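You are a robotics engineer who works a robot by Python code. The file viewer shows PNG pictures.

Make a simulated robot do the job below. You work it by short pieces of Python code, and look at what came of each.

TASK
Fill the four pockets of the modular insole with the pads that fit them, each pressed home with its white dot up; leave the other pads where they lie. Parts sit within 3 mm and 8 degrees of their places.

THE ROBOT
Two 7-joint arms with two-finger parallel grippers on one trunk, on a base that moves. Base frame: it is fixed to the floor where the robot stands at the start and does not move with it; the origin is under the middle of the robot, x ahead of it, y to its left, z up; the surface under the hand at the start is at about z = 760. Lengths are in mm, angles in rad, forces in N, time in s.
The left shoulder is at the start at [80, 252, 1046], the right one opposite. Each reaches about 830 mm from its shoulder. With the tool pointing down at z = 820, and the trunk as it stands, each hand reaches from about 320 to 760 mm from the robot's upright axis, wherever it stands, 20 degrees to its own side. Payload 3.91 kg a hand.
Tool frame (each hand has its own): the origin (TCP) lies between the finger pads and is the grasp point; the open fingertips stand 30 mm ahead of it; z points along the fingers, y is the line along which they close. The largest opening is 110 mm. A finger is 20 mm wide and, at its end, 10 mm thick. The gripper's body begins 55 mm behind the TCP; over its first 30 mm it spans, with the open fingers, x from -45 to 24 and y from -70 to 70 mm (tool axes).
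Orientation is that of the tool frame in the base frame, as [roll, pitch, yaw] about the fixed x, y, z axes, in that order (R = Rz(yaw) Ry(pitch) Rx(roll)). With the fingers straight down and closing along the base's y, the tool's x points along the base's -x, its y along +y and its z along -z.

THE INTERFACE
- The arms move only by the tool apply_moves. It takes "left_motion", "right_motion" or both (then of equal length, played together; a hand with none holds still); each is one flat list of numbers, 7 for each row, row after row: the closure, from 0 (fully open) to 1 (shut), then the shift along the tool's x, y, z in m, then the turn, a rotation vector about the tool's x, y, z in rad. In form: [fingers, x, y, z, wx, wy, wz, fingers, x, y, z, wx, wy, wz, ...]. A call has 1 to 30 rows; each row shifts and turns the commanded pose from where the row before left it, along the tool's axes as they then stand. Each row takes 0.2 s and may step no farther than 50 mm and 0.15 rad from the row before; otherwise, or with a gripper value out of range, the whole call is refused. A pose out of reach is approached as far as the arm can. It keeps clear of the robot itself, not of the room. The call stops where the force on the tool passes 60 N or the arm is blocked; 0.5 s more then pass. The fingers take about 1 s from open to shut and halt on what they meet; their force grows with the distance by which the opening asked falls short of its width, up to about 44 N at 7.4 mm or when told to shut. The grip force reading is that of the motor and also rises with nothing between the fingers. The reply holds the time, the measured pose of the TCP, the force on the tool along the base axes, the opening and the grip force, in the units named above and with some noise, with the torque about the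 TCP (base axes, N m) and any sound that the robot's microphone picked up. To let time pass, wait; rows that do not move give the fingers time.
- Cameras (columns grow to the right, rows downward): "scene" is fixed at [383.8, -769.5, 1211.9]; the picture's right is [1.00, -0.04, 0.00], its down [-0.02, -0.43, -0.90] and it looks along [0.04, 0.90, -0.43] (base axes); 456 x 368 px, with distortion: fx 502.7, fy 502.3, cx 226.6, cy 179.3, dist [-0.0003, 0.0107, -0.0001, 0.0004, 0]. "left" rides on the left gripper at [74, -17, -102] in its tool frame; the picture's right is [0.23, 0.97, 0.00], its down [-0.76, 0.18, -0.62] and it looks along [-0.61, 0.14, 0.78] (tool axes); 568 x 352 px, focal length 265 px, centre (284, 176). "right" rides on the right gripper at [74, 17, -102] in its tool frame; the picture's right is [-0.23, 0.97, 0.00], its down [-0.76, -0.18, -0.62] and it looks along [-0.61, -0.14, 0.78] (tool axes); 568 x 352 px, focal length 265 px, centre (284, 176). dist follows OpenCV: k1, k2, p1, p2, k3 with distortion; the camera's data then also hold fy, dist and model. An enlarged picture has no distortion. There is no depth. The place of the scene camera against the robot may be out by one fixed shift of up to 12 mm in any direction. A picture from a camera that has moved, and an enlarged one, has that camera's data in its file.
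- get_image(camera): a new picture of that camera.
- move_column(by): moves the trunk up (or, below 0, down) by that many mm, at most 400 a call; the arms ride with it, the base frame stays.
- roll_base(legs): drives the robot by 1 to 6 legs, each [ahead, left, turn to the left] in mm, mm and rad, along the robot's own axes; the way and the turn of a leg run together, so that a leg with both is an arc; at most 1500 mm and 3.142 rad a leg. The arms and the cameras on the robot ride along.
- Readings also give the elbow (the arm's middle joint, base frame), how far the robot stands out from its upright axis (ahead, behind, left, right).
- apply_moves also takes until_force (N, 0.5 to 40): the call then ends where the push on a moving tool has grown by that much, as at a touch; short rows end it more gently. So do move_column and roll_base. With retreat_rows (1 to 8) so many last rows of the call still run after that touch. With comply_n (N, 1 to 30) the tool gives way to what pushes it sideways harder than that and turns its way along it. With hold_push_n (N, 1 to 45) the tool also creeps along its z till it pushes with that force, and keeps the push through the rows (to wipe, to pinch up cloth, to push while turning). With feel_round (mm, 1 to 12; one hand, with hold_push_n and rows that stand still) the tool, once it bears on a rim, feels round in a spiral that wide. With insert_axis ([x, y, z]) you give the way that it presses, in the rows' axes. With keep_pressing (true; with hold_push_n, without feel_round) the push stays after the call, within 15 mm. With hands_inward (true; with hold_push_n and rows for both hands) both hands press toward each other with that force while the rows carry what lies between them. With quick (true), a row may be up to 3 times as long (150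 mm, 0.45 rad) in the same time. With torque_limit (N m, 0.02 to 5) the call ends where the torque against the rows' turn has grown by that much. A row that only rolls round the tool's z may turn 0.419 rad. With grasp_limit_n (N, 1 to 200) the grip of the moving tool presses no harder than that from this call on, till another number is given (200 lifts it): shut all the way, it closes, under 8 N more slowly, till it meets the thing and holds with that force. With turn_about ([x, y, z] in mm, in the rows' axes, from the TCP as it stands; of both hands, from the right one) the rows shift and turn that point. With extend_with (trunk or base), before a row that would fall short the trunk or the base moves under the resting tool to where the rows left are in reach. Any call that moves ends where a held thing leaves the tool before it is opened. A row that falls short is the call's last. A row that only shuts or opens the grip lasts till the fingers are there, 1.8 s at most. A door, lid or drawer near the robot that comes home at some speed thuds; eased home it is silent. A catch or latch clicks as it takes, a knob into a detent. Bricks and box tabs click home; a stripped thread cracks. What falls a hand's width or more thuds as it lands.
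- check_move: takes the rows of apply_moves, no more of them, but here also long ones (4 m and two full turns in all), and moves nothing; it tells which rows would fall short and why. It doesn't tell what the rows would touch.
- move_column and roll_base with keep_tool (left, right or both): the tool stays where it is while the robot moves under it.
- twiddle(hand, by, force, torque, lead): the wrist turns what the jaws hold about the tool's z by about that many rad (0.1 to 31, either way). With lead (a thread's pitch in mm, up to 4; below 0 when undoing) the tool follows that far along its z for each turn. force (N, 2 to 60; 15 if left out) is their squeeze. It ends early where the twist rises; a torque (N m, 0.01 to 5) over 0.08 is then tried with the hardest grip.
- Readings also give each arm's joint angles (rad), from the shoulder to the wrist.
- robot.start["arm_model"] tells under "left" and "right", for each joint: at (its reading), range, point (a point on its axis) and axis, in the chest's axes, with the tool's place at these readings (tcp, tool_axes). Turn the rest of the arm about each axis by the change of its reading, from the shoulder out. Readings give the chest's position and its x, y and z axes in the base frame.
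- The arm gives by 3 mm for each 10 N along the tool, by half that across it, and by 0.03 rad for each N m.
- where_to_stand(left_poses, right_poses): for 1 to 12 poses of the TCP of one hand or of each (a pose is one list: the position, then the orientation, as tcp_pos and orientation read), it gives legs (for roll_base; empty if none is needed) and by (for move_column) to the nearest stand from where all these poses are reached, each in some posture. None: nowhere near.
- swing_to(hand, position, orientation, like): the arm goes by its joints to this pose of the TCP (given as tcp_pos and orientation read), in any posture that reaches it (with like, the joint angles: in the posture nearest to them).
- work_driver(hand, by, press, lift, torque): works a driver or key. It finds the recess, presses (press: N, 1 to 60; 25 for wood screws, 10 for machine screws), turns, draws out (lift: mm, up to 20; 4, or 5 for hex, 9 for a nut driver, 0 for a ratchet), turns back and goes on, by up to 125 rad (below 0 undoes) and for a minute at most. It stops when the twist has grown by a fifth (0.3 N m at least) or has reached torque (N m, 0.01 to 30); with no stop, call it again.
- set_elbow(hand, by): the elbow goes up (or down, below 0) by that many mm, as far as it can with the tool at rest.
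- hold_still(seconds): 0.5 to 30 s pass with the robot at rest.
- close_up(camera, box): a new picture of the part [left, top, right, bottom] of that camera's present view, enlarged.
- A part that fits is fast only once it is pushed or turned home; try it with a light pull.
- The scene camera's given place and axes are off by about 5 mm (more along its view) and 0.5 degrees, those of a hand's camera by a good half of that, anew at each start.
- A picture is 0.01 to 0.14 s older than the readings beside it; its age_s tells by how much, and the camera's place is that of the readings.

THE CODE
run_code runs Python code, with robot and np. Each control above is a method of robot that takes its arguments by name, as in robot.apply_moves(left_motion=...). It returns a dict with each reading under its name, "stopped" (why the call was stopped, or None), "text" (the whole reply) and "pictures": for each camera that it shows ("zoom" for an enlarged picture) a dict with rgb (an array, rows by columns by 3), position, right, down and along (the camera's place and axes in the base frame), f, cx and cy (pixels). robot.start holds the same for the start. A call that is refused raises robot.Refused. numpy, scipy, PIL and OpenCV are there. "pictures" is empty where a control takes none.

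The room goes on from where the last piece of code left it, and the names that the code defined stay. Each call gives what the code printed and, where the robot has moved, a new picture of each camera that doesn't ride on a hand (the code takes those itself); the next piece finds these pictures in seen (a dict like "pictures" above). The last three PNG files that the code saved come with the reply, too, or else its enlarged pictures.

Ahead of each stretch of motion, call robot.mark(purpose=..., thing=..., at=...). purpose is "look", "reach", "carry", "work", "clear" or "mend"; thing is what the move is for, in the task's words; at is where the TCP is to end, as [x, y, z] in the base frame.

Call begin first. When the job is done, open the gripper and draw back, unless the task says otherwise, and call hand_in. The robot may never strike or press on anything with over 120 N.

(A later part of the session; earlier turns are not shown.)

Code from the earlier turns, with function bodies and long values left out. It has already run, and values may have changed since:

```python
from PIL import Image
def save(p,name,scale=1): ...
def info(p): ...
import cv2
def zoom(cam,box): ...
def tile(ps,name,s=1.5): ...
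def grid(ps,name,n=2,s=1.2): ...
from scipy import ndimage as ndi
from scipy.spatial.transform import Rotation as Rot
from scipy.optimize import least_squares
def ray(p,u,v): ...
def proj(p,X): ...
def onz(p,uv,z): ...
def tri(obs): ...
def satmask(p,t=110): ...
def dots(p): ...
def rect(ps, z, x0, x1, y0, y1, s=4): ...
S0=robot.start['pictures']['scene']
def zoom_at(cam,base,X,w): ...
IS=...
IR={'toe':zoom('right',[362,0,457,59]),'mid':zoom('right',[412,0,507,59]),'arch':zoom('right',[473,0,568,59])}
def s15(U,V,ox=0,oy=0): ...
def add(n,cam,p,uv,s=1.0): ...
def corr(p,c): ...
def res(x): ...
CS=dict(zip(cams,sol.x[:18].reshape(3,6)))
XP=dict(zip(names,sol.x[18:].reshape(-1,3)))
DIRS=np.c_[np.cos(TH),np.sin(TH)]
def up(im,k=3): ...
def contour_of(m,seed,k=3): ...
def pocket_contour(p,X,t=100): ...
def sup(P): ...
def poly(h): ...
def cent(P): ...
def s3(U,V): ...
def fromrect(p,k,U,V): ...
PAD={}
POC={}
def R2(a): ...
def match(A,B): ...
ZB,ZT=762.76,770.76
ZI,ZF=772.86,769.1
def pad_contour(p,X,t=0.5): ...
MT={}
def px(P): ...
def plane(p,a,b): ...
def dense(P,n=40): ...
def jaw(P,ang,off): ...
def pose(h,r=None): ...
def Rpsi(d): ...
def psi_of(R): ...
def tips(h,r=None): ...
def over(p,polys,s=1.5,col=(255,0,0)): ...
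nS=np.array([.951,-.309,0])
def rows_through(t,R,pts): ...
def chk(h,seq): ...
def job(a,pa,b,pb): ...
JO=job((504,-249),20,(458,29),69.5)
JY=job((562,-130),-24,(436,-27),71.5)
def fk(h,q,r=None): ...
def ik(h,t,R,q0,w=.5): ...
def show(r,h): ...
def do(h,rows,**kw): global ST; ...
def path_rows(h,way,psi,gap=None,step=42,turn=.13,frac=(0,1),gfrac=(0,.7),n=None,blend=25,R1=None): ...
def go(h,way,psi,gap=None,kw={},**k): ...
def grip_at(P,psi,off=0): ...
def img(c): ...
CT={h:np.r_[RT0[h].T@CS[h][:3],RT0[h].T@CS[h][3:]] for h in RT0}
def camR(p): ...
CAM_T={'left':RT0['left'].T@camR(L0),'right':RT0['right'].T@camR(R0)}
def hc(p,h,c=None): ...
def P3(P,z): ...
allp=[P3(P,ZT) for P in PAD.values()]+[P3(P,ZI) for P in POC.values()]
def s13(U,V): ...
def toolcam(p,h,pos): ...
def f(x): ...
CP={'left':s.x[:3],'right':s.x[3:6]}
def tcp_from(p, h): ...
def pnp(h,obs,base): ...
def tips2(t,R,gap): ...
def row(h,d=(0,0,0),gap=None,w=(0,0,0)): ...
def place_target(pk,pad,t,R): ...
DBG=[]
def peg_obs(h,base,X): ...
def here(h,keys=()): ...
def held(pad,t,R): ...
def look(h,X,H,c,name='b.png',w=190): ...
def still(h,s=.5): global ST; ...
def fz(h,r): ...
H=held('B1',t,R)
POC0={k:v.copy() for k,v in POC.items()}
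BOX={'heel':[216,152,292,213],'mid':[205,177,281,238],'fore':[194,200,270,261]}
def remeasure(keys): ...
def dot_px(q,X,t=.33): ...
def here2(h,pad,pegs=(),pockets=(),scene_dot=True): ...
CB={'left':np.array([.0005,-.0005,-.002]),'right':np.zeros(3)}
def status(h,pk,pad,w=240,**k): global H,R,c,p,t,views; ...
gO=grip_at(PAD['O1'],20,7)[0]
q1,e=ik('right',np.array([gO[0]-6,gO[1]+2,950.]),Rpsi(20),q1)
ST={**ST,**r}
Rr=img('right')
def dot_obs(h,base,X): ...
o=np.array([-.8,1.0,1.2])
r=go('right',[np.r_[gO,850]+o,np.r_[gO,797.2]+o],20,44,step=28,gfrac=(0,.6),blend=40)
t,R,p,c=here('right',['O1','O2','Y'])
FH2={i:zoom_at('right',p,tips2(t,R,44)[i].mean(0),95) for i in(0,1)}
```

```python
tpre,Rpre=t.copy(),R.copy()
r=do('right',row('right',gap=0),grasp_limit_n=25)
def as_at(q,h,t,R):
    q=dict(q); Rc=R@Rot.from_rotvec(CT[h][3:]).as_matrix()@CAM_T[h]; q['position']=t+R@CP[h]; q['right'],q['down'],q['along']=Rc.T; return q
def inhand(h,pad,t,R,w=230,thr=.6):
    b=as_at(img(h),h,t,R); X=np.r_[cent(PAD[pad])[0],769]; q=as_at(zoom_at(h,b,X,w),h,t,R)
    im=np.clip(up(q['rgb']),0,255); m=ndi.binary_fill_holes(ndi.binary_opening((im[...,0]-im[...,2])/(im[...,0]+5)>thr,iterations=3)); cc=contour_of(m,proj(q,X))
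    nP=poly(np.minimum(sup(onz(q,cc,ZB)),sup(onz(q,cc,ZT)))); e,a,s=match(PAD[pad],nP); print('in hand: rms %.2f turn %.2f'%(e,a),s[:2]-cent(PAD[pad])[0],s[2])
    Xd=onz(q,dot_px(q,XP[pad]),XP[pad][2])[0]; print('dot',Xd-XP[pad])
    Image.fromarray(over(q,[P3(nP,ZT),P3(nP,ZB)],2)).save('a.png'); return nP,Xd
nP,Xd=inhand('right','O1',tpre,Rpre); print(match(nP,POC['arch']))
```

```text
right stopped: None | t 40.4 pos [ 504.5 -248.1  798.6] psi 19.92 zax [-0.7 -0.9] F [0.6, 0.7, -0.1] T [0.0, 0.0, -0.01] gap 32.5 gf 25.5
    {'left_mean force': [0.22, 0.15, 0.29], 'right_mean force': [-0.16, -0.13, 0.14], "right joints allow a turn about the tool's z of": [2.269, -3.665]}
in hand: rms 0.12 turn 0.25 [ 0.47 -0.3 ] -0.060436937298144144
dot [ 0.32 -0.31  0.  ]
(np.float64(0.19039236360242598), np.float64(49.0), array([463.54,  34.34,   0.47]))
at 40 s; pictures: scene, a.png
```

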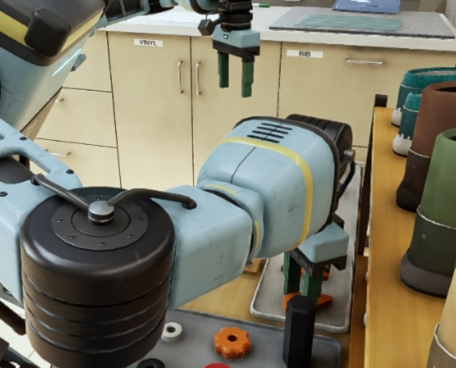

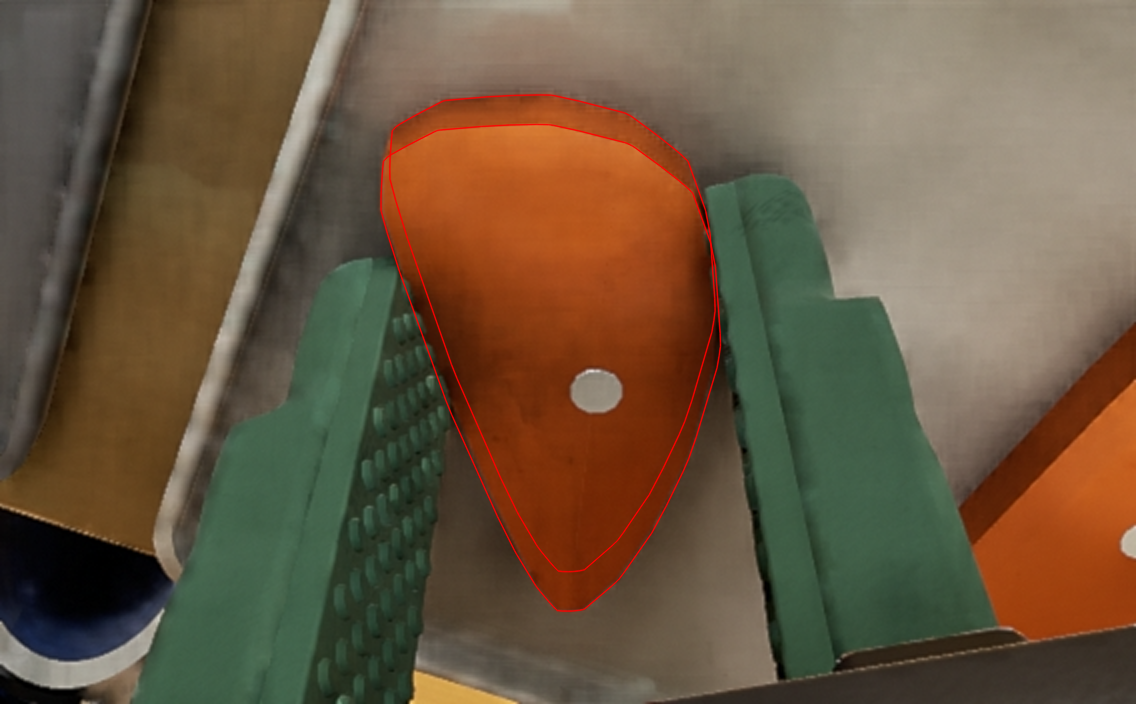

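```python
PAD['O1']=nP; XP['O1']=Xd; HOLD=dict(dz=tpre[2]-ZB,t=tpre,R=Rpre); MT['arch','O1']=match(nP,POC['arch'])
xy,ps_=place_target('arch','O1',tpre,Rpre); print(xy,ps_)
o=np.array([-1.0,.6,1.7]); t0=pose('right')[0]
way=[t0+[-2,2,38],np.r_[xy,838]+o,np.r_[xy,ZI+4+HOLD['dz']]+o]; kw=dict(frac=(.15,.88),step=42,blend=20)
rows=path_rows('right',way,ps_,**kw); ck=robot.check_move(right_motion=rows)['text']; print(ck)
assert ck.startswith('every')
robot.mark(purpose='carry',thing='orange arch pad',at=[float(xy[0]),float(xy[1]),float(770+HOLD['dz'])])
r=go('right',way,ps_,**kw)
Image.fromarray(over(hc(img('right'),'right'),[P3(P,ZI) for P in POC.values()],2)).save('a.png')
```

```text
[459.07  29.34] 68.84232722610105
every row is in reach
right stopped: None | t 43.5 pos [458.9  30.5 812. ] psi 68.96 zax [ 3.7 -0.4] F [-0.4, 0.9, -0.1] T [0.0, 0.03, 0.01] gap 32.5 gf 24.9
    {"right joints allow a turn about the tool's z of": [2.793, -3.316]}
at 44 s; pictures: scene, a.png
```

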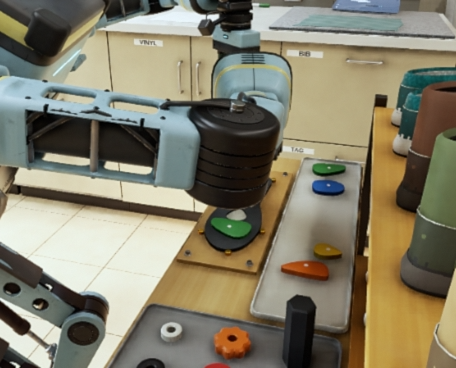

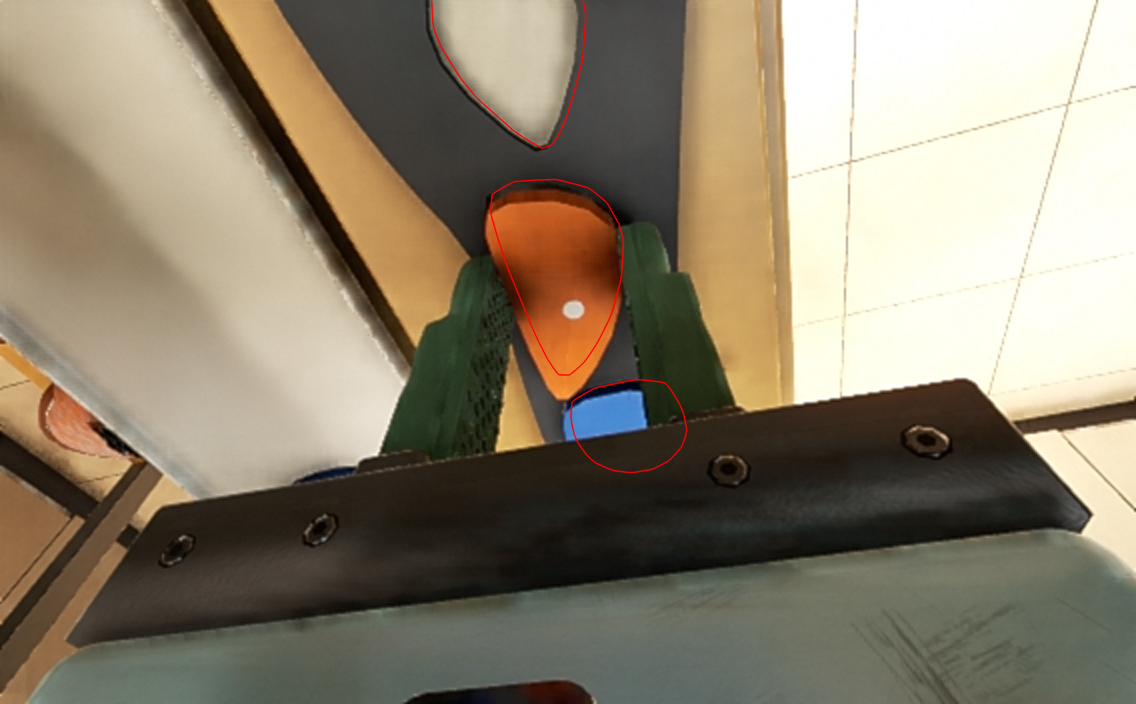

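```python
from scipy.spatial import cKDTree
def wood_edge(q):
    im=np.clip(up(q['rgb']),0,255); k=im[...,0]-im[...,2]; g=im.mean(2)
    wood=(k>45)&(im[...,1]>.6*im[...,0])&(im[...,0]>im[...,1]); dark=(abs(k)<14)&(g<100)&(abs(im[...,1]-im[...,0])<9)
    dark=ndi.binary_opening(dark,iterations=4); wood=ndi.binary_opening(wood,iterations=4)
    e=wood&~ndi.binary_erosion(wood,border_value=1)&ndi.binary_dilation(dark,iterations=8)
    v,u=np.nonzero(e); return (np.c_[u,v]+.5)/3-.5
ax=np.array([np.cos(np.radians(72)),np.sin(np.radians(72))]); nx=np.array([ax[1],-ax[0]]); O_=np.array([450.,10])
def loc(P): return np.c_[(P[:,:2]-O_)@ax,(P[:,:2]-O_)@nx]
ER=np.vstack([loc(onz(corr(IR[k],CS['right']),wood_edge(IR[k]),ZI)) for k in('mid','arch')]); ER=ER[(ER[:,0]>-62)&(ER[:,0]<70)]
EL=np.vstack([loc(onz(corr(IS[k],CS['scene']),wood_edge(IS[k]),ZI)) for k in('mid','fore','heel')]); EL=EL[(EL[:,1]<0)&(EL[:,0]>-70)&(EL[:,0]<60)]
FR=np.polynomial.Polynomial.fit(*ER.T,8); FL=np.polynomial.Polynomial.fit(*EL.T,8); print(np.std(FR(ER[:,0])-ER[:,1]),np.std(FL(EL[:,0])-EL[:,1]))
SH=np.array([.28,-1.02]); POC['met']=POC0['met']+[.18,-1.0]
def sd(P,h_): return (P[:,:2]@DIRS.T-h_).max(1)
def here3(h,boxes,pockets):
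    p=img(h); qs=[hc(zoom(h,b),h) for b in boxes]; E=[];K=[]
    for q in qs:
        e=wood_edge(q)[::6]
        if len(e):
            l=loc(onz(q,e,ZI)[:,:2]-SH); dd=np.where(l[:,1]>0,l[:,1]-FR(l[:,0]),l[:,1]-FL(l[:,0])); E.append((q,e[(abs(dd)<4)&(l[:,0]>-60)&(l[:,0]<58)]))
        for k in pockets:
            g=ndi.binary_opening(up(q['rgb']).min(2)>100,iterations=2); e=g&~ndi.binary_erosion(g,border_value=1); v,u=np.nonzero(e[9:-9,9:-9]); e=((np.c_[u,v]+9.5)/3-.5)[::6]
            if len(e): K.append((q,e[abs(sd(onz(q,e,771),sup(POC[k])))<4],sup(POC[k])))
    def f(c):
        r=[]
        for q,e in E:
            l=loc(onz(corr(q,c[:6]),e,ZI)[:,:2]-SH); r.append(np.where(l[:,1]>0,l[:,1]-FR(l[:,0]),l[:,1]-FL(l[:,0])))
        for q,e,h_ in K:
            if len(e): qq=corr(q,c[:6]); r.append(np.maximum(sd(onz(qq,e,ZI),h_),sd(onz(qq,e,ZF),h_))-c[6])
        r=np.concatenate(r); f.r=r
        return np.r_[np.tanh(r/.5)*.5/.15*np.sqrt(20/len(r)),c[:3]/1.5,(c[3:6]-CB[h])/.0015,c[6]/.2]
    c=np.zeros(7)
    s=least_squares(lambda c:np.r_[(f(c),f.r)[1]*.1,c[:3]/1.5,c[3:6]/.0005,c[6]/.05],c,x_scale=[1,1,1,.001,.001,.001,1])
    s=least_squares(f,s.x,x_scale=[1,1,1,.001,.001,.001,1]); c=s.x[:6]; f(s.x); print('  pnp',c[:3],c[3:]*1000,s.x[6].round(2),'n',len(f.r),'res',np.percentile(abs(f.r),[50,90]))
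    t,R=tcp_from(corr(hc(p,h),c),h)
    print('map tcp',t,'psi %.2f'%psi_of(R),'zax',np.round(R[:2,2]*1000,1),'minus reading',t-pose(h)[0]); return t,R,corr(hc(p,h),c),c
def status3(h,pk,pad,boxes,pockets):
    global t,R,p,c,H,qv
    t,R,p,c=here3(h,boxes,pockets); H=held(pad,t,R); ce=cent(H[0][:,:2])[0]; e,a,s=MT[pk,pad]
    da=a-(psi_of(R)-psi_of(HOLD['R'])); print('pad centre',ce,'z %.2f'%H[0][:,2].mean(),'need',s[:2]-ce,'turn %.2f'%da)
    qv=corr(hc(zoom(h,[140,45,420,219]),h),c); Image.fromarray(over(qv,H+[P3(POC[k],ZI) for k in('arch','met')],2.4)).save('a.png')
    return s[:2]-ce,da,H[0][:,2].mean()
BX=[[130,0,360,143],[180,110,380,234]]
d,da,zb=status3('right','arch','O1',BX,['met'])
```

```text
0.10017082560370864 0.05450009537246826
  pnp [-0.59  2.48 -1.03] [ 1.81 -1.25  2.86] -0.34 n 618 res [0.18 1.34]
map tcp [458.93  32.72 809.95] psi 68.95 zax [ 4.7 -0.7] minus reading [ 0.03  2.22 -2.05]
pad centre [463.6   37.87] z 775.85 need [-0.06 -3.52] turn -0.11
at 44 s; pictures: a.png
```

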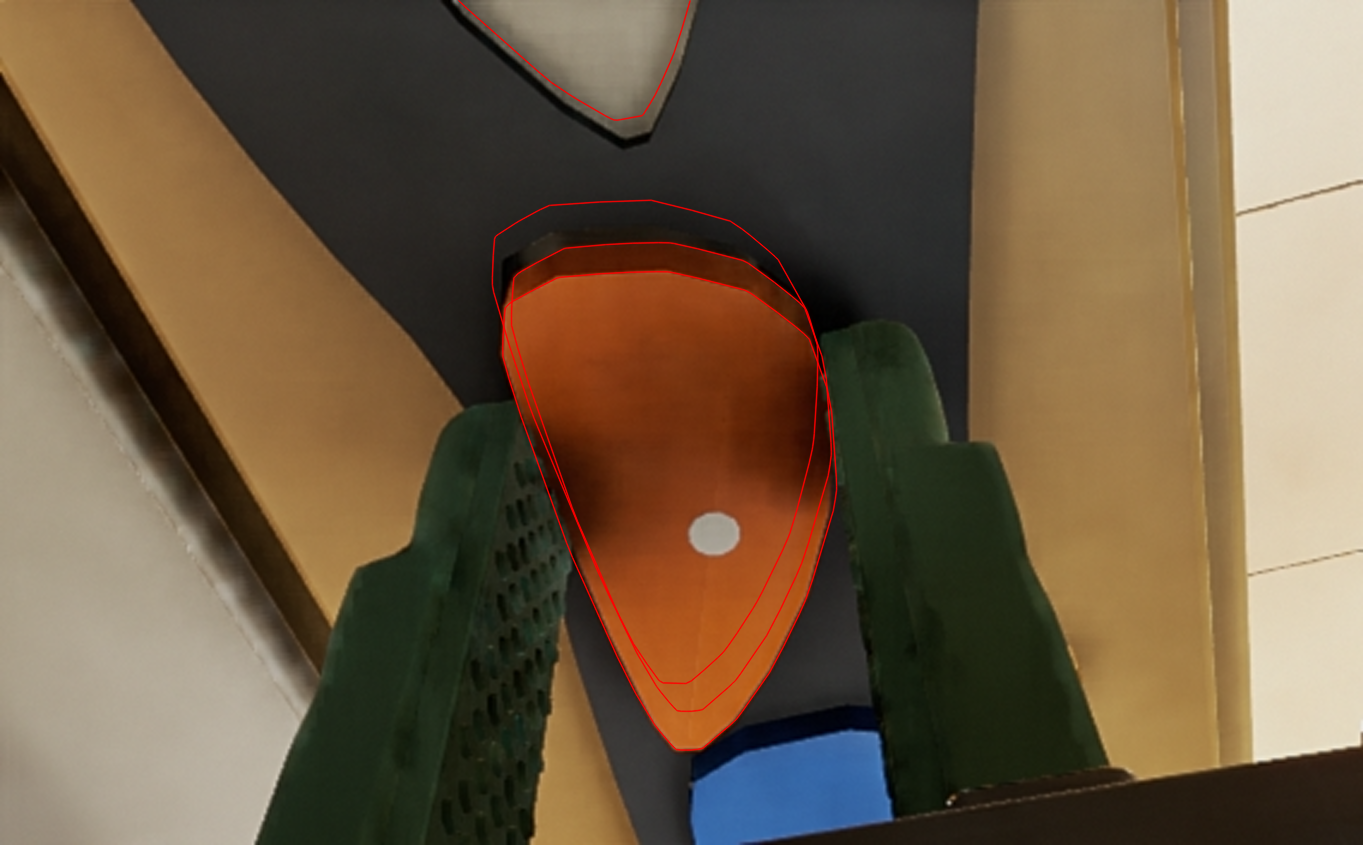

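```python
print(qv['rgb'][40:70,263].astype(int).T)
def here3(h,boxes,pockets,thr=62,outline=True,pegs=()):
    p=img(h); qs=[hc(zoom(h,b),h) for b in boxes]; E=[];K=[]; DBG.clear()
    obs=[(*(peg_obs if k[0]=='p' else dot_obs)(h,p,XP[k]),XP[k]) for k in pegs]
    for q in qs:
        e=wood_edge(q)[::6]
        if len(e) and outline:
            l=loc(onz(q,e,ZI)[:,:2]-SH); dd=np.where(l[:,1]>0,l[:,1]-FR(l[:,0]),l[:,1]-FL(l[:,0])); E.append((q,e[(abs(dd)<4)&(l[:,0]>-60)&(l[:,0]<58)]))
        for k in pockets:
            g=ndi.binary_opening(up(q['rgb']).min(2)>thr,iterations=2); e=g&~ndi.binary_erosion(g,border_value=1); v,u=np.nonzero(e[9:-9,9:-9]); e=((np.c_[u,v]+9.5)/3-.5)[::6]
            if len(e): K.append((q,e[abs(sd(onz(q,e,771),sup(POC[k])))<4],sup(POC[k])))
    def f(c,k=.5):
        r=[]
        for q,e in E:
            l=loc(onz(corr(q,c[:6]),e,ZI)[:,:2]-SH); r.append(np.where(l[:,1]>0,l[:,1]-FR(l[:,0])-c[7],l[:,1]-FL(l[:,0])-c[8]))
        for q,e,h_ in K:
            if len(e): qq=corr(q,c[:6]); r.append(np.maximum(sd(onz(qq,e,ZI),h_),sd(onz(qq,e,ZF),h_))-c[6])
        r=np.concatenate(r); f.r=r
        return np.r_[np.tanh(r/k)*k/.15*np.sqrt(20/len(r)),c[:3]/1.5,(c[3:6]-CB[h])/.0015,c[6:]/.25,[v for q,uv,X in obs for v in (proj(corr(hc(q,h),c[:6]),X)-uv)/3]]
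    xs=[1,1,1,.001,.001,.001,1,1,1]
    s=least_squares(f,np.zeros(9),x_scale=xs,args=(5,)); s=least_squares(f,s.x,x_scale=xs); c=s.x[:6]; f(s.x); print('  pnp',c[:3],c[3:]*1000,s.x[6:],'n',len(f.r),'res',np.percentile(abs(f.r),[50,90]))
    t,R=tcp_from(corr(hc(p,h),c),h)
    print('map tcp',t,'psi %.2f'%psi_of(R),'zax',np.round(R[:2,2]*1000,1),'minus reading',t-pose(h)[0]); return t,R,corr(hc(p,h),c),c
def bright(q): q=dict(q); q['rgb']=255*(q['rgb']/255.)**.55; return q
def status3(h,pk,pad,boxes,pockets,**k):
    global t,R,p,c,H,qv
    t,R,p,c=here3(h,boxes,pockets,**k); H=held(pad,t,R); ce=cent(H[0][:,:2])[0]; e,a,s=MT[pk,pad]
    da=a-(psi_of(R)-psi_of(HOLD['R'])); print('pad centre',ce,'z %.2f'%H[0][:,2].mean(),'need',s[:2]-ce,'turn %.2f'%da)
    qv=corr(hc(zoom(h,[140,45,420,219]),h),c); Image.fromarray(over(bright(qv),H[1:]+[P3(POC[k],ZI) for k in('arch','met')],2.4)).save('a.png')
    return s[:2]-ce,da,H[0][:,2].mean()
d,da,zb=status3('right','arch','O1',BX,['met'])
```

```text
[[127 124 118 116 116 115 112 106 102  98  92  91  84  81  81  81  73  28   4   6  10  34  45  44  44  44  42  44  44  43]
 [118 115 110 107 107 106 103  98  94  90  85  84  77  74  74  75  68  25   3   5   9  34  45  43  42  43  42  43  42  42]
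 [100  97  92  90  89  89  86  82  78  75  70  70  64  61  61  63  57  18   0   3   6  31  42  41  40  42  40  41  41  40]]
  pnp [-1.98 -0.26  0.16] [ 1.12 -0.93  2.25] [-0.11 -0.08 -0.11] n 743 res [0.12 3.76]
map tcp [457.55  29.89 811.08] psi 68.92 zax [ 4.3 -1.4] minus reading [-1.35 -0.61 -0.92]
pad centre [462.21  35.01] z 776.98 need [ 1.32 -0.67] turn -0.07
at 44 s; pictures: a.png
```

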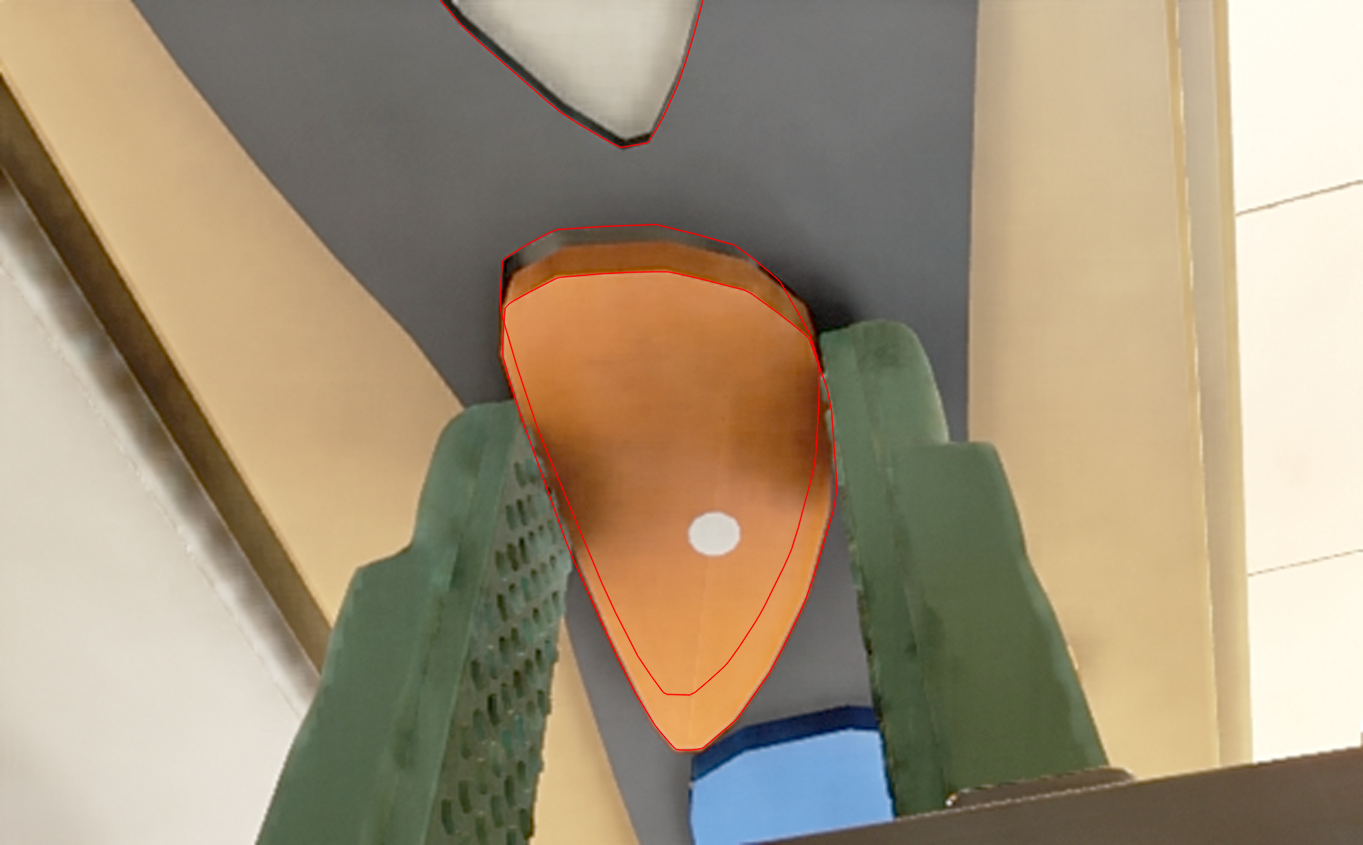

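```python
robot.mark(purpose='work',thing='orange arch pad',at=[float(xy[0]),float(xy[1]),float(770+HOLD['dz'])])
r=do('right',row('right',(d[0],d[1]+.1,-1.0),w=(0,0,np.radians(da)))+row('right',(0,0,-1.2))+row('right',(0,0,-1.5))*11,until_force=16)
d,da,zb=status3('right','arch','O1',BX,['met'],thr=66)
```

```text
right stopped: stopped in row 12 (right hand): the force on the tool changed by as much as was asked; the commanded pose now lies on the row's line, as far along as the tool got | t 46.4 pos [459.8  30.1 805.5] psi 68.85 zax [ 3.7 -0.4] F [0.7, 0.4, -0.2] T [-0.02, 0.02, 0.01] gap 32.5 gf 25.1
    {"right joints allow a turn about the tool's z of": [2.793, -3.316], 'heard': 'snap', 'stopped in row 12 (right hand)': "the force on the tool changed by as much as was asked; the commanded pose now lies on the row's line, as far along as the tool got"}
  pnp [-0.98  1.46 -1.08] [ 1.39 -1.08  2.28] [-0.18 -0.03 -0.2 ] n 638 res [0.08 0.26]
map tcp [458.83  29.23 804.22] psi 68.94 zax [ 1.5 -1.3] minus reading [-0.97 -0.87 -1.28]
pad centre [463.4   34.35] z 770.10 need [ 0.14 -0.01] turn -0.09
at 46 s; pictures: scene, a.png
```

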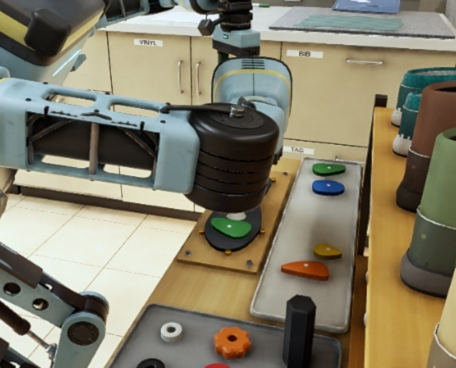

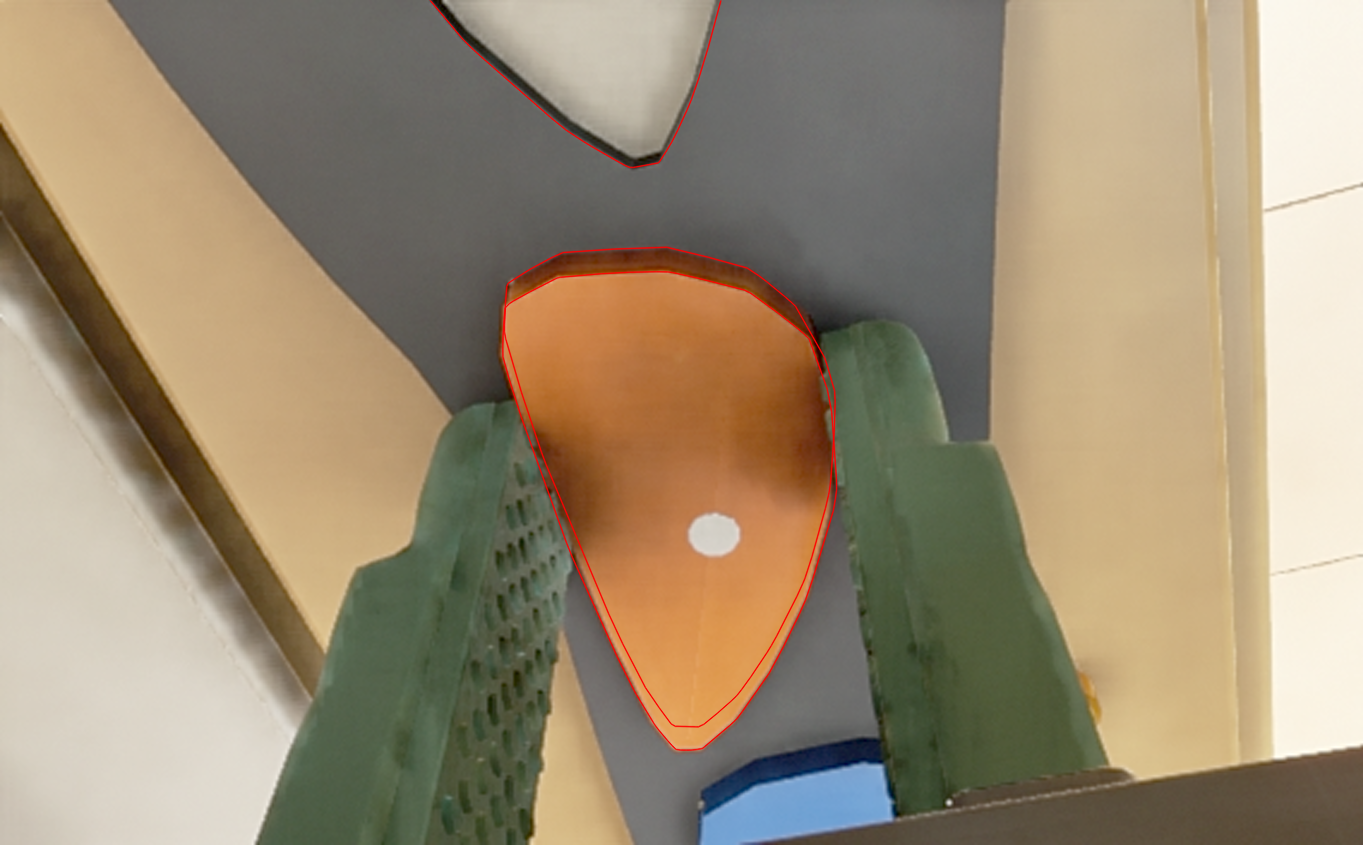

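```python
Xg=np.array([421.,-73.,780]); qa=corr(zoom('scene',BOX['fore']),CS['scene'])
r=do('right',row('right',(0,0,.8))*2)
qb=corr(zoom('scene',BOX['fore']),CS['scene']); print('green dot',dot_px(qa,Xg),dot_px(qb,Xg))
d,da,zb=status3('right','arch','O1',BX,['met'],thr=66); grid([qa,qb],'b.png',s=1.5)
```

```text
right stopped: None | t 47.1 pos [458.2  29.  807. ] psi 68.85 zax [4.4 1.5] F [0.0, -0.2, -1.3] T [0.04, -0.04, 0.03] gap 32.5 gf 25.6
    {"right joints allow a turn about the tool's z of": [2.793, -3.316]}
green dot [210.94 160.27] [210.26 156.34]
  pnp [-1.66 -0.29 -0.65] [ 0.38 -0.7   1.33] [-0.08  0.06 -0.11] n 705 res [0.08 1.51]
map tcp [458.88  29.24 804.73] psi 68.83 zax [ 1.5 -1.9] minus reading [ 0.68  0.24 -2.27]
pad centre [463.45  34.34] z 770.60 need [0.09 0.01] turn 0.01
at 47 s; pictures: scene, a.png, b.png
```

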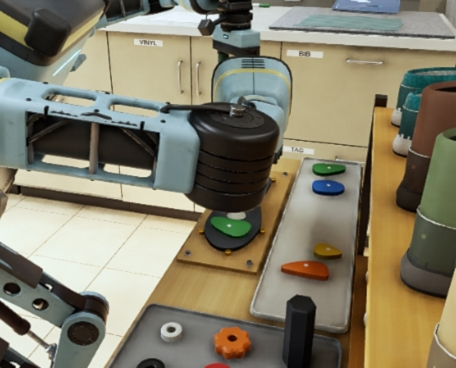

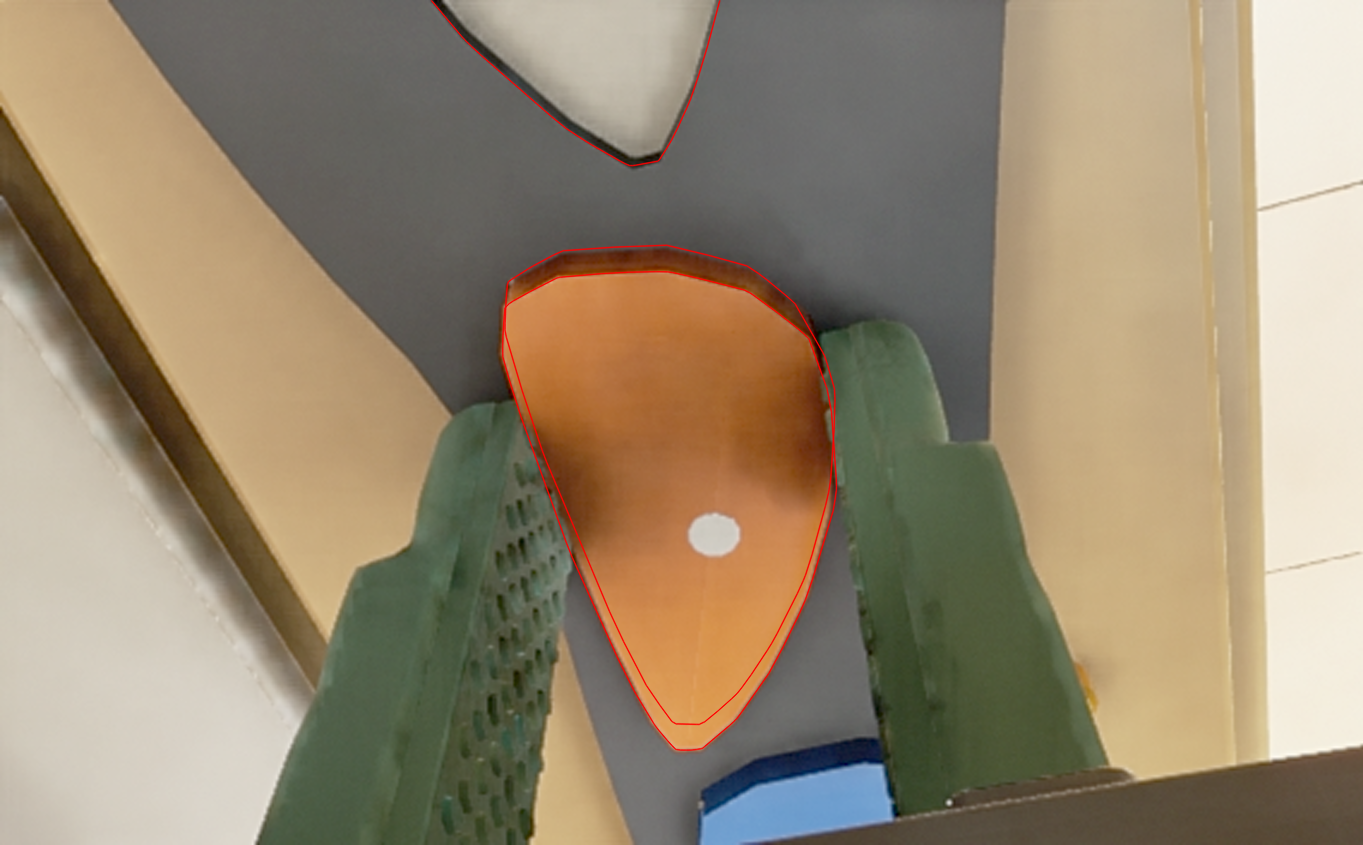

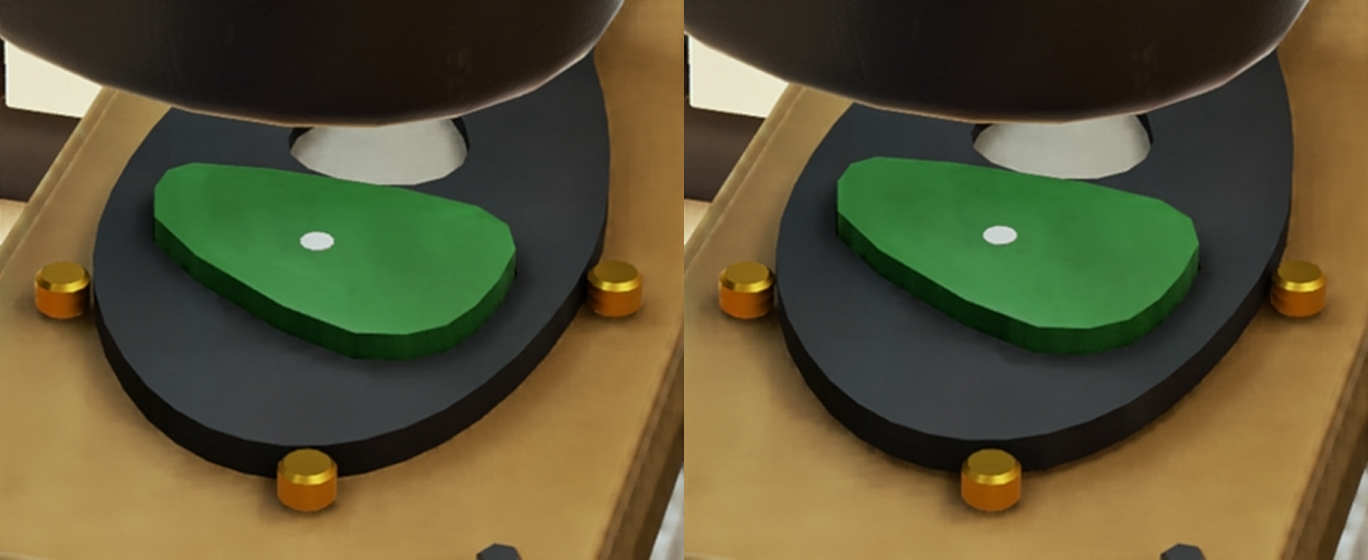

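```python
r=do('right',row('right',(0,0,-1.7)))
t0=pose('right')[0]; robot.mark(purpose='clear',thing='orange arch pad',at=[float(t0[0]),float(t0[1]),838.])
r=do('right',row('right',gap=42))
gY=grip_at(PAD['Y'],-24,6); print(gY); gY=gY[0]
o=np.array([-.5,.6,1.6]); t0=pose('right')[0]
way=[t0+[0,0,34],np.r_[gY,838]+o,np.r_[gY,796.9]+o]; kw=dict(frac=(.08,.74),step=40,blend=18,turn=.145)
rows=path_rows('right',way,-24,**kw); ck=robot.check_move(right_motion=rows)['text']; print(len(rows)//7,ck); assert ck.startswith('every')
robot.mark(purpose='reach',thing='yellow pad',at=[float(gY[0]),float(gY[1]),796.9])
r=go('right',way,-24,**kw)
t,R,p,c=here('right',['Y','O2','B2'])
look('right',[565,-130,768],[P3(PAD[k],ZT) for k in('Y','O2')]+tips2(t,R,r['right_finger_gap']),c,w=260); Image.fromarray(over(p,allp,2)).save('a.png')
```

```text
right stopped: None | t 47.6 pos [459.6  30.2 804.1] psi 68.85 zax [2.6 2.2] F [-0.4, 0.4, 0.0] T [-0.01, 0.02, -0.03] gap 32.5 gf 25.4
    {"right joints allow a turn about the tool's z of": [2.793, -3.316]}
right stopped: None | t 48.1 pos [459.6  30.2 804.1] psi 68.85 zax [1.8 0.4] F [0.3, 1.0, 0.7] T [-0.01, -0.03, -0.02] gap 42.0 gf 0.0
    {'left_mean force': [0.22, -0.16, -0.24], 'right_mean force': [0.23, -0.06, -0.02], "right joints allow a turn about the tool's z of": [2.793, -3.316]}
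(array([ 562.1 , -129.32]), np.float64(33.36716301331623), array([-5.8,  2.4]), array([-6. ,  2.8]))
26 every row is in reach
right stopped: None | t 53.5 pos [ 561.1 -129.6  799.8] psi -23.93 zax [0.5 3.7] F [0.4, -0.3, 0.1] T [0.01, 0.0, 0.01] gap 42.0 gf 0.1
    {"right joints allow a turn about the tool's z of": [1.571, -4.363]}
   B2 not seen 'NoneType' object is not subscriptable
  pnp [ 1.34  0.14 -0.58] [ 0.34 -0.5  -0.3 ] res 0.24
map tcp [ 561.56 -130.51  797.85] psi -24.03 zax [-1.4  4.4] minus reading [ 0.46 -0.91 -1.95]
at 54 s; pictures: scene, b.png, a.png
```

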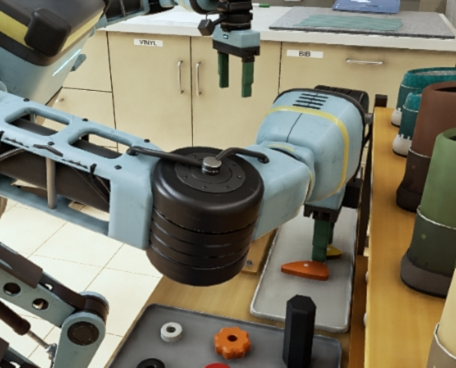

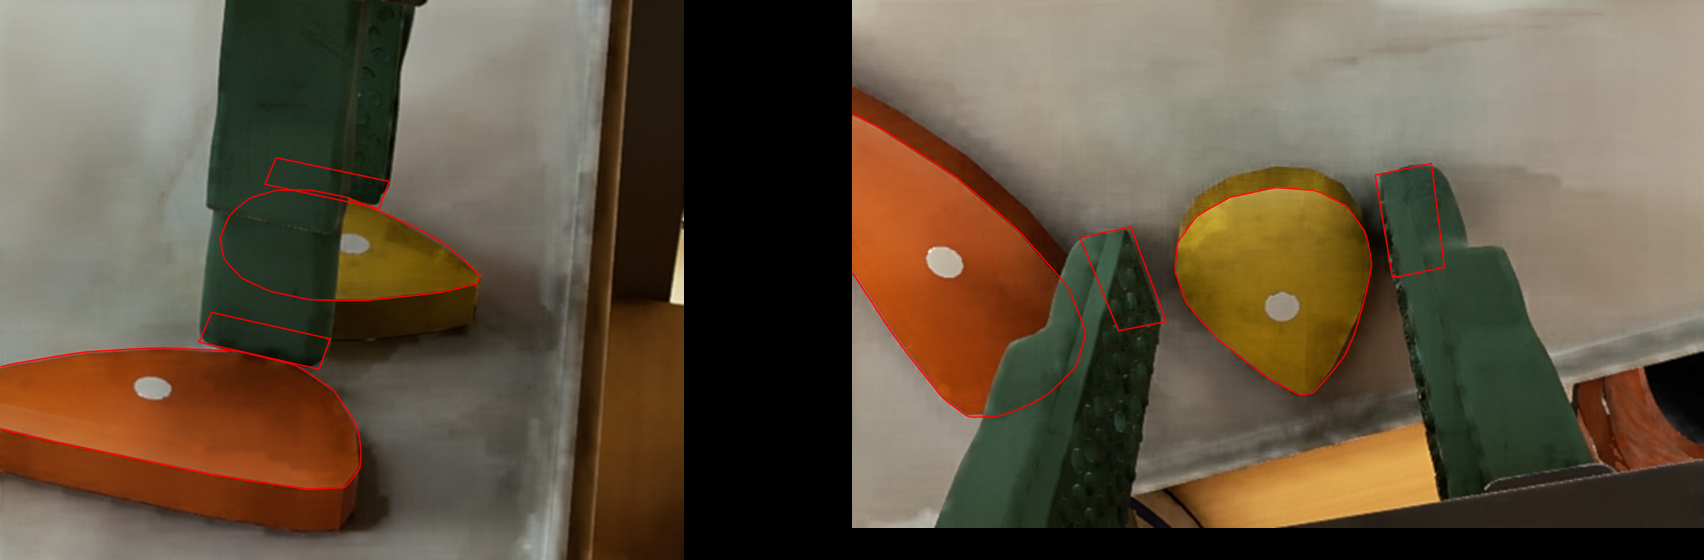

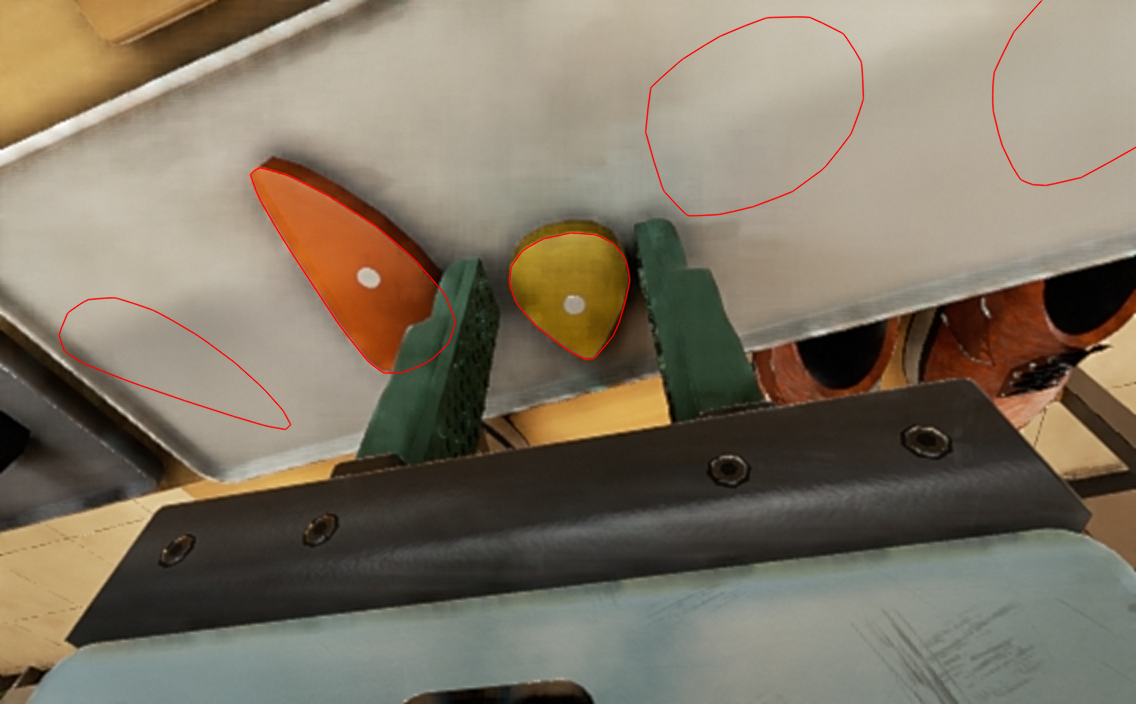

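```python
r=do('right',row('right',(.6,1.1,-1.2))+row('right',gap=0),grasp_limit_n=25)
t,R,p,c=here('right',['Y','O2'])
look('right',[565,-130,768],[P3(PAD[k],ZT) for k in('Y','O2')]+tips2(t,R,r['right_finger_gap']),c,w=260)
tpre,Rpre=t.copy(),R.copy()
nP,Xd=inhand('right','Y',tpre,Rpre,w=170,thr=.55); print(match(nP,POC['met']),match(PAD['Y'],POC['met']))
```

```text
right stopped: None | t 54.6 pos [ 563.2 -128.6  797.2] psi -23.93 zax [0.5 3.7] F [1.0, -0.4, 0.2] T [0.0, -0.01, 0.0] gap 32.2 gf 26.3
    {"right joints allow a turn about the tool's z of": [1.571, -4.363]}
  pnp [ 1.21 -1.28 -2.5 ] [-0.04  0.01  0.34] res 0.31
map tcp [ 563.01 -130.03  794.11] psi -24.04 zax [-1.7  4.5] minus reading [-0.19 -1.43 -3.09]
in hand: rms 0.49 turn 1.50 [0.36 0.11] -0.06107855588542588
dot [-0.02 -0.    0.  ]
(np.float64(0.5597218692248761), np.float64(94.25), array([437.13, -22.8 ,   0.45])) (np.float64(0.15270000038739864), np.float64(95.5), array([437.07, -23.04,   0.39]))
at 55 s; pictures: scene, b.png, a.png
```

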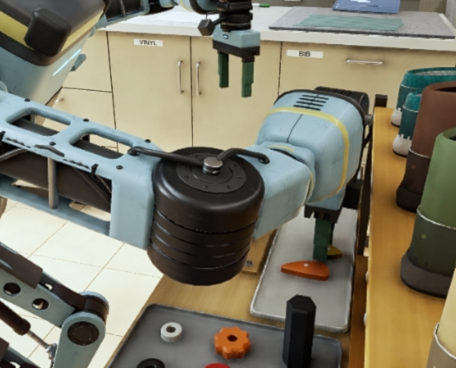

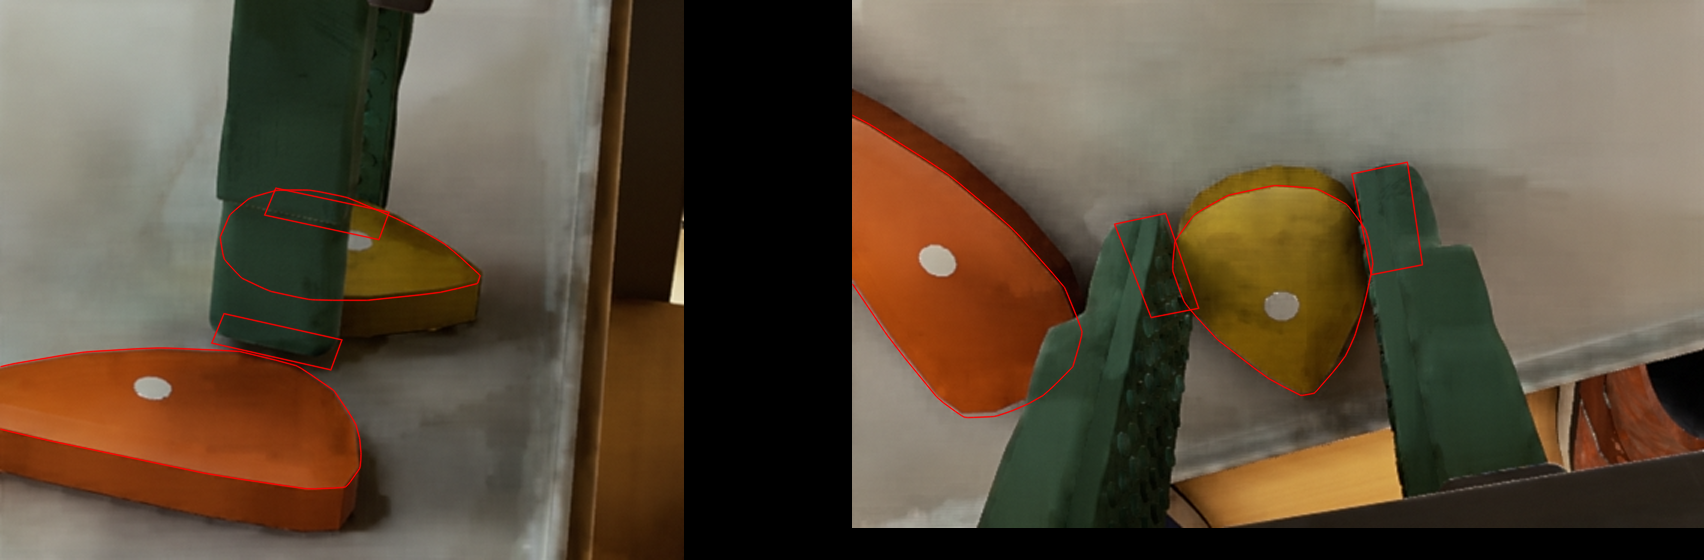

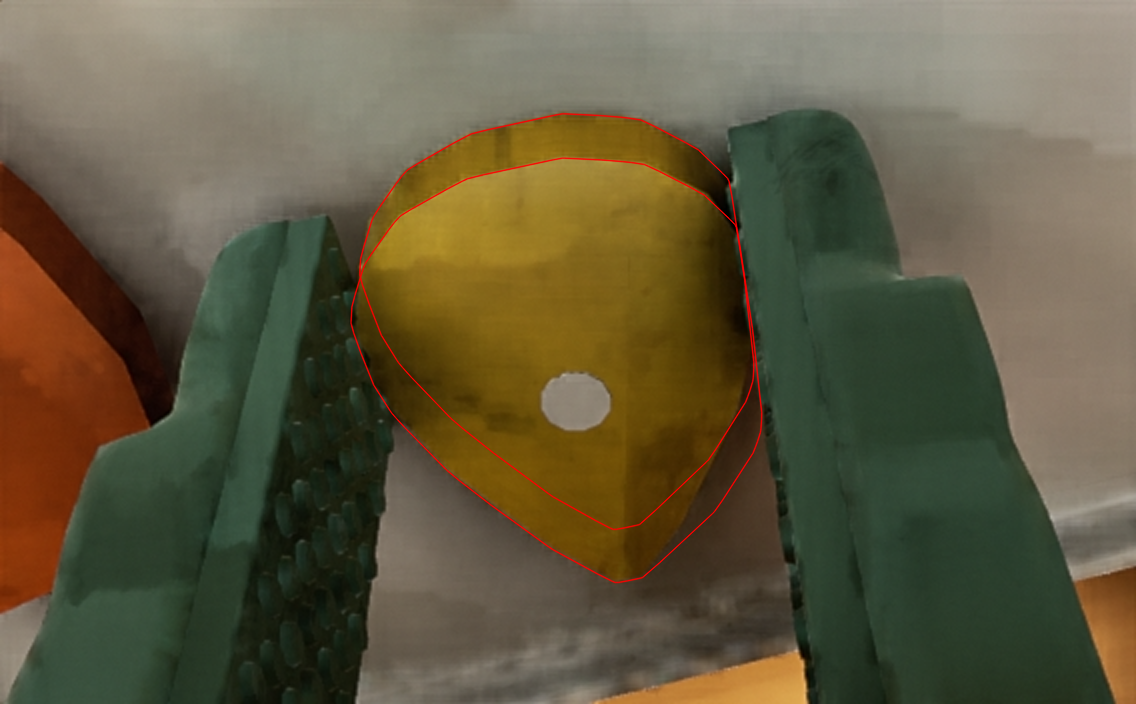

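```python
qs=corr(zoom_at('scene',S0,[565,-130,778],76),CS['scene'])
im=rect([qs],XP['Y'][2],XP['Y'][0]-8,XP['Y'][0]+8,XP['Y'][1]-8,XP['Y'][1]+8,20).astype(float)
m=(im[...,2]/(im[...,0]+1)>.55)&(im[...,0]>75); lab,n=ndi.label(m); m=lab==np.argmax(np.bincount(lab.ravel())[1:])+1
v,u=np.nonzero(m&~ndi.binary_erosion(m)); ok=v<v.max()-18
s=least_squares(lambda x:np.hypot(u[ok]-x[0],v[ok]-x[1])-60,[160,160],loss='soft_l1'); dY=np.array([8-s.x[1]/20,8-s.x[0]/20]); print('pad shift',dY)
d_=im.astype(np.uint8).copy(); cv2.circle(d_,(int(s.x[0]),int(s.x[1])),60,(255,0,0),1); Image.fromarray(d_).save('c.png')
XP['Y']=XP['Y']+np.r_[dY,0]; PAD['Y']=PAD['Y']+dY
t,R,p,c=here('right',['Y','O2'])
look('right',[565,-130,768],[P3(PAD[k],ZT) for k in('Y','O2')]+tips2(t,R,r['right_finger_gap']),c,w=200);
```

```text
pad shift [0.69 1.05]
  pnp [ 0.64  0.63 -0.04] [-0.57  0.59  1.7 ] res 0.75
map tcp [ 562.43 -128.1   796.56] psi -23.96 zax [-2.3  4. ] minus reading [-0.77  0.5  -0.64]
at 55 s; pictures: c.png, b.png
```

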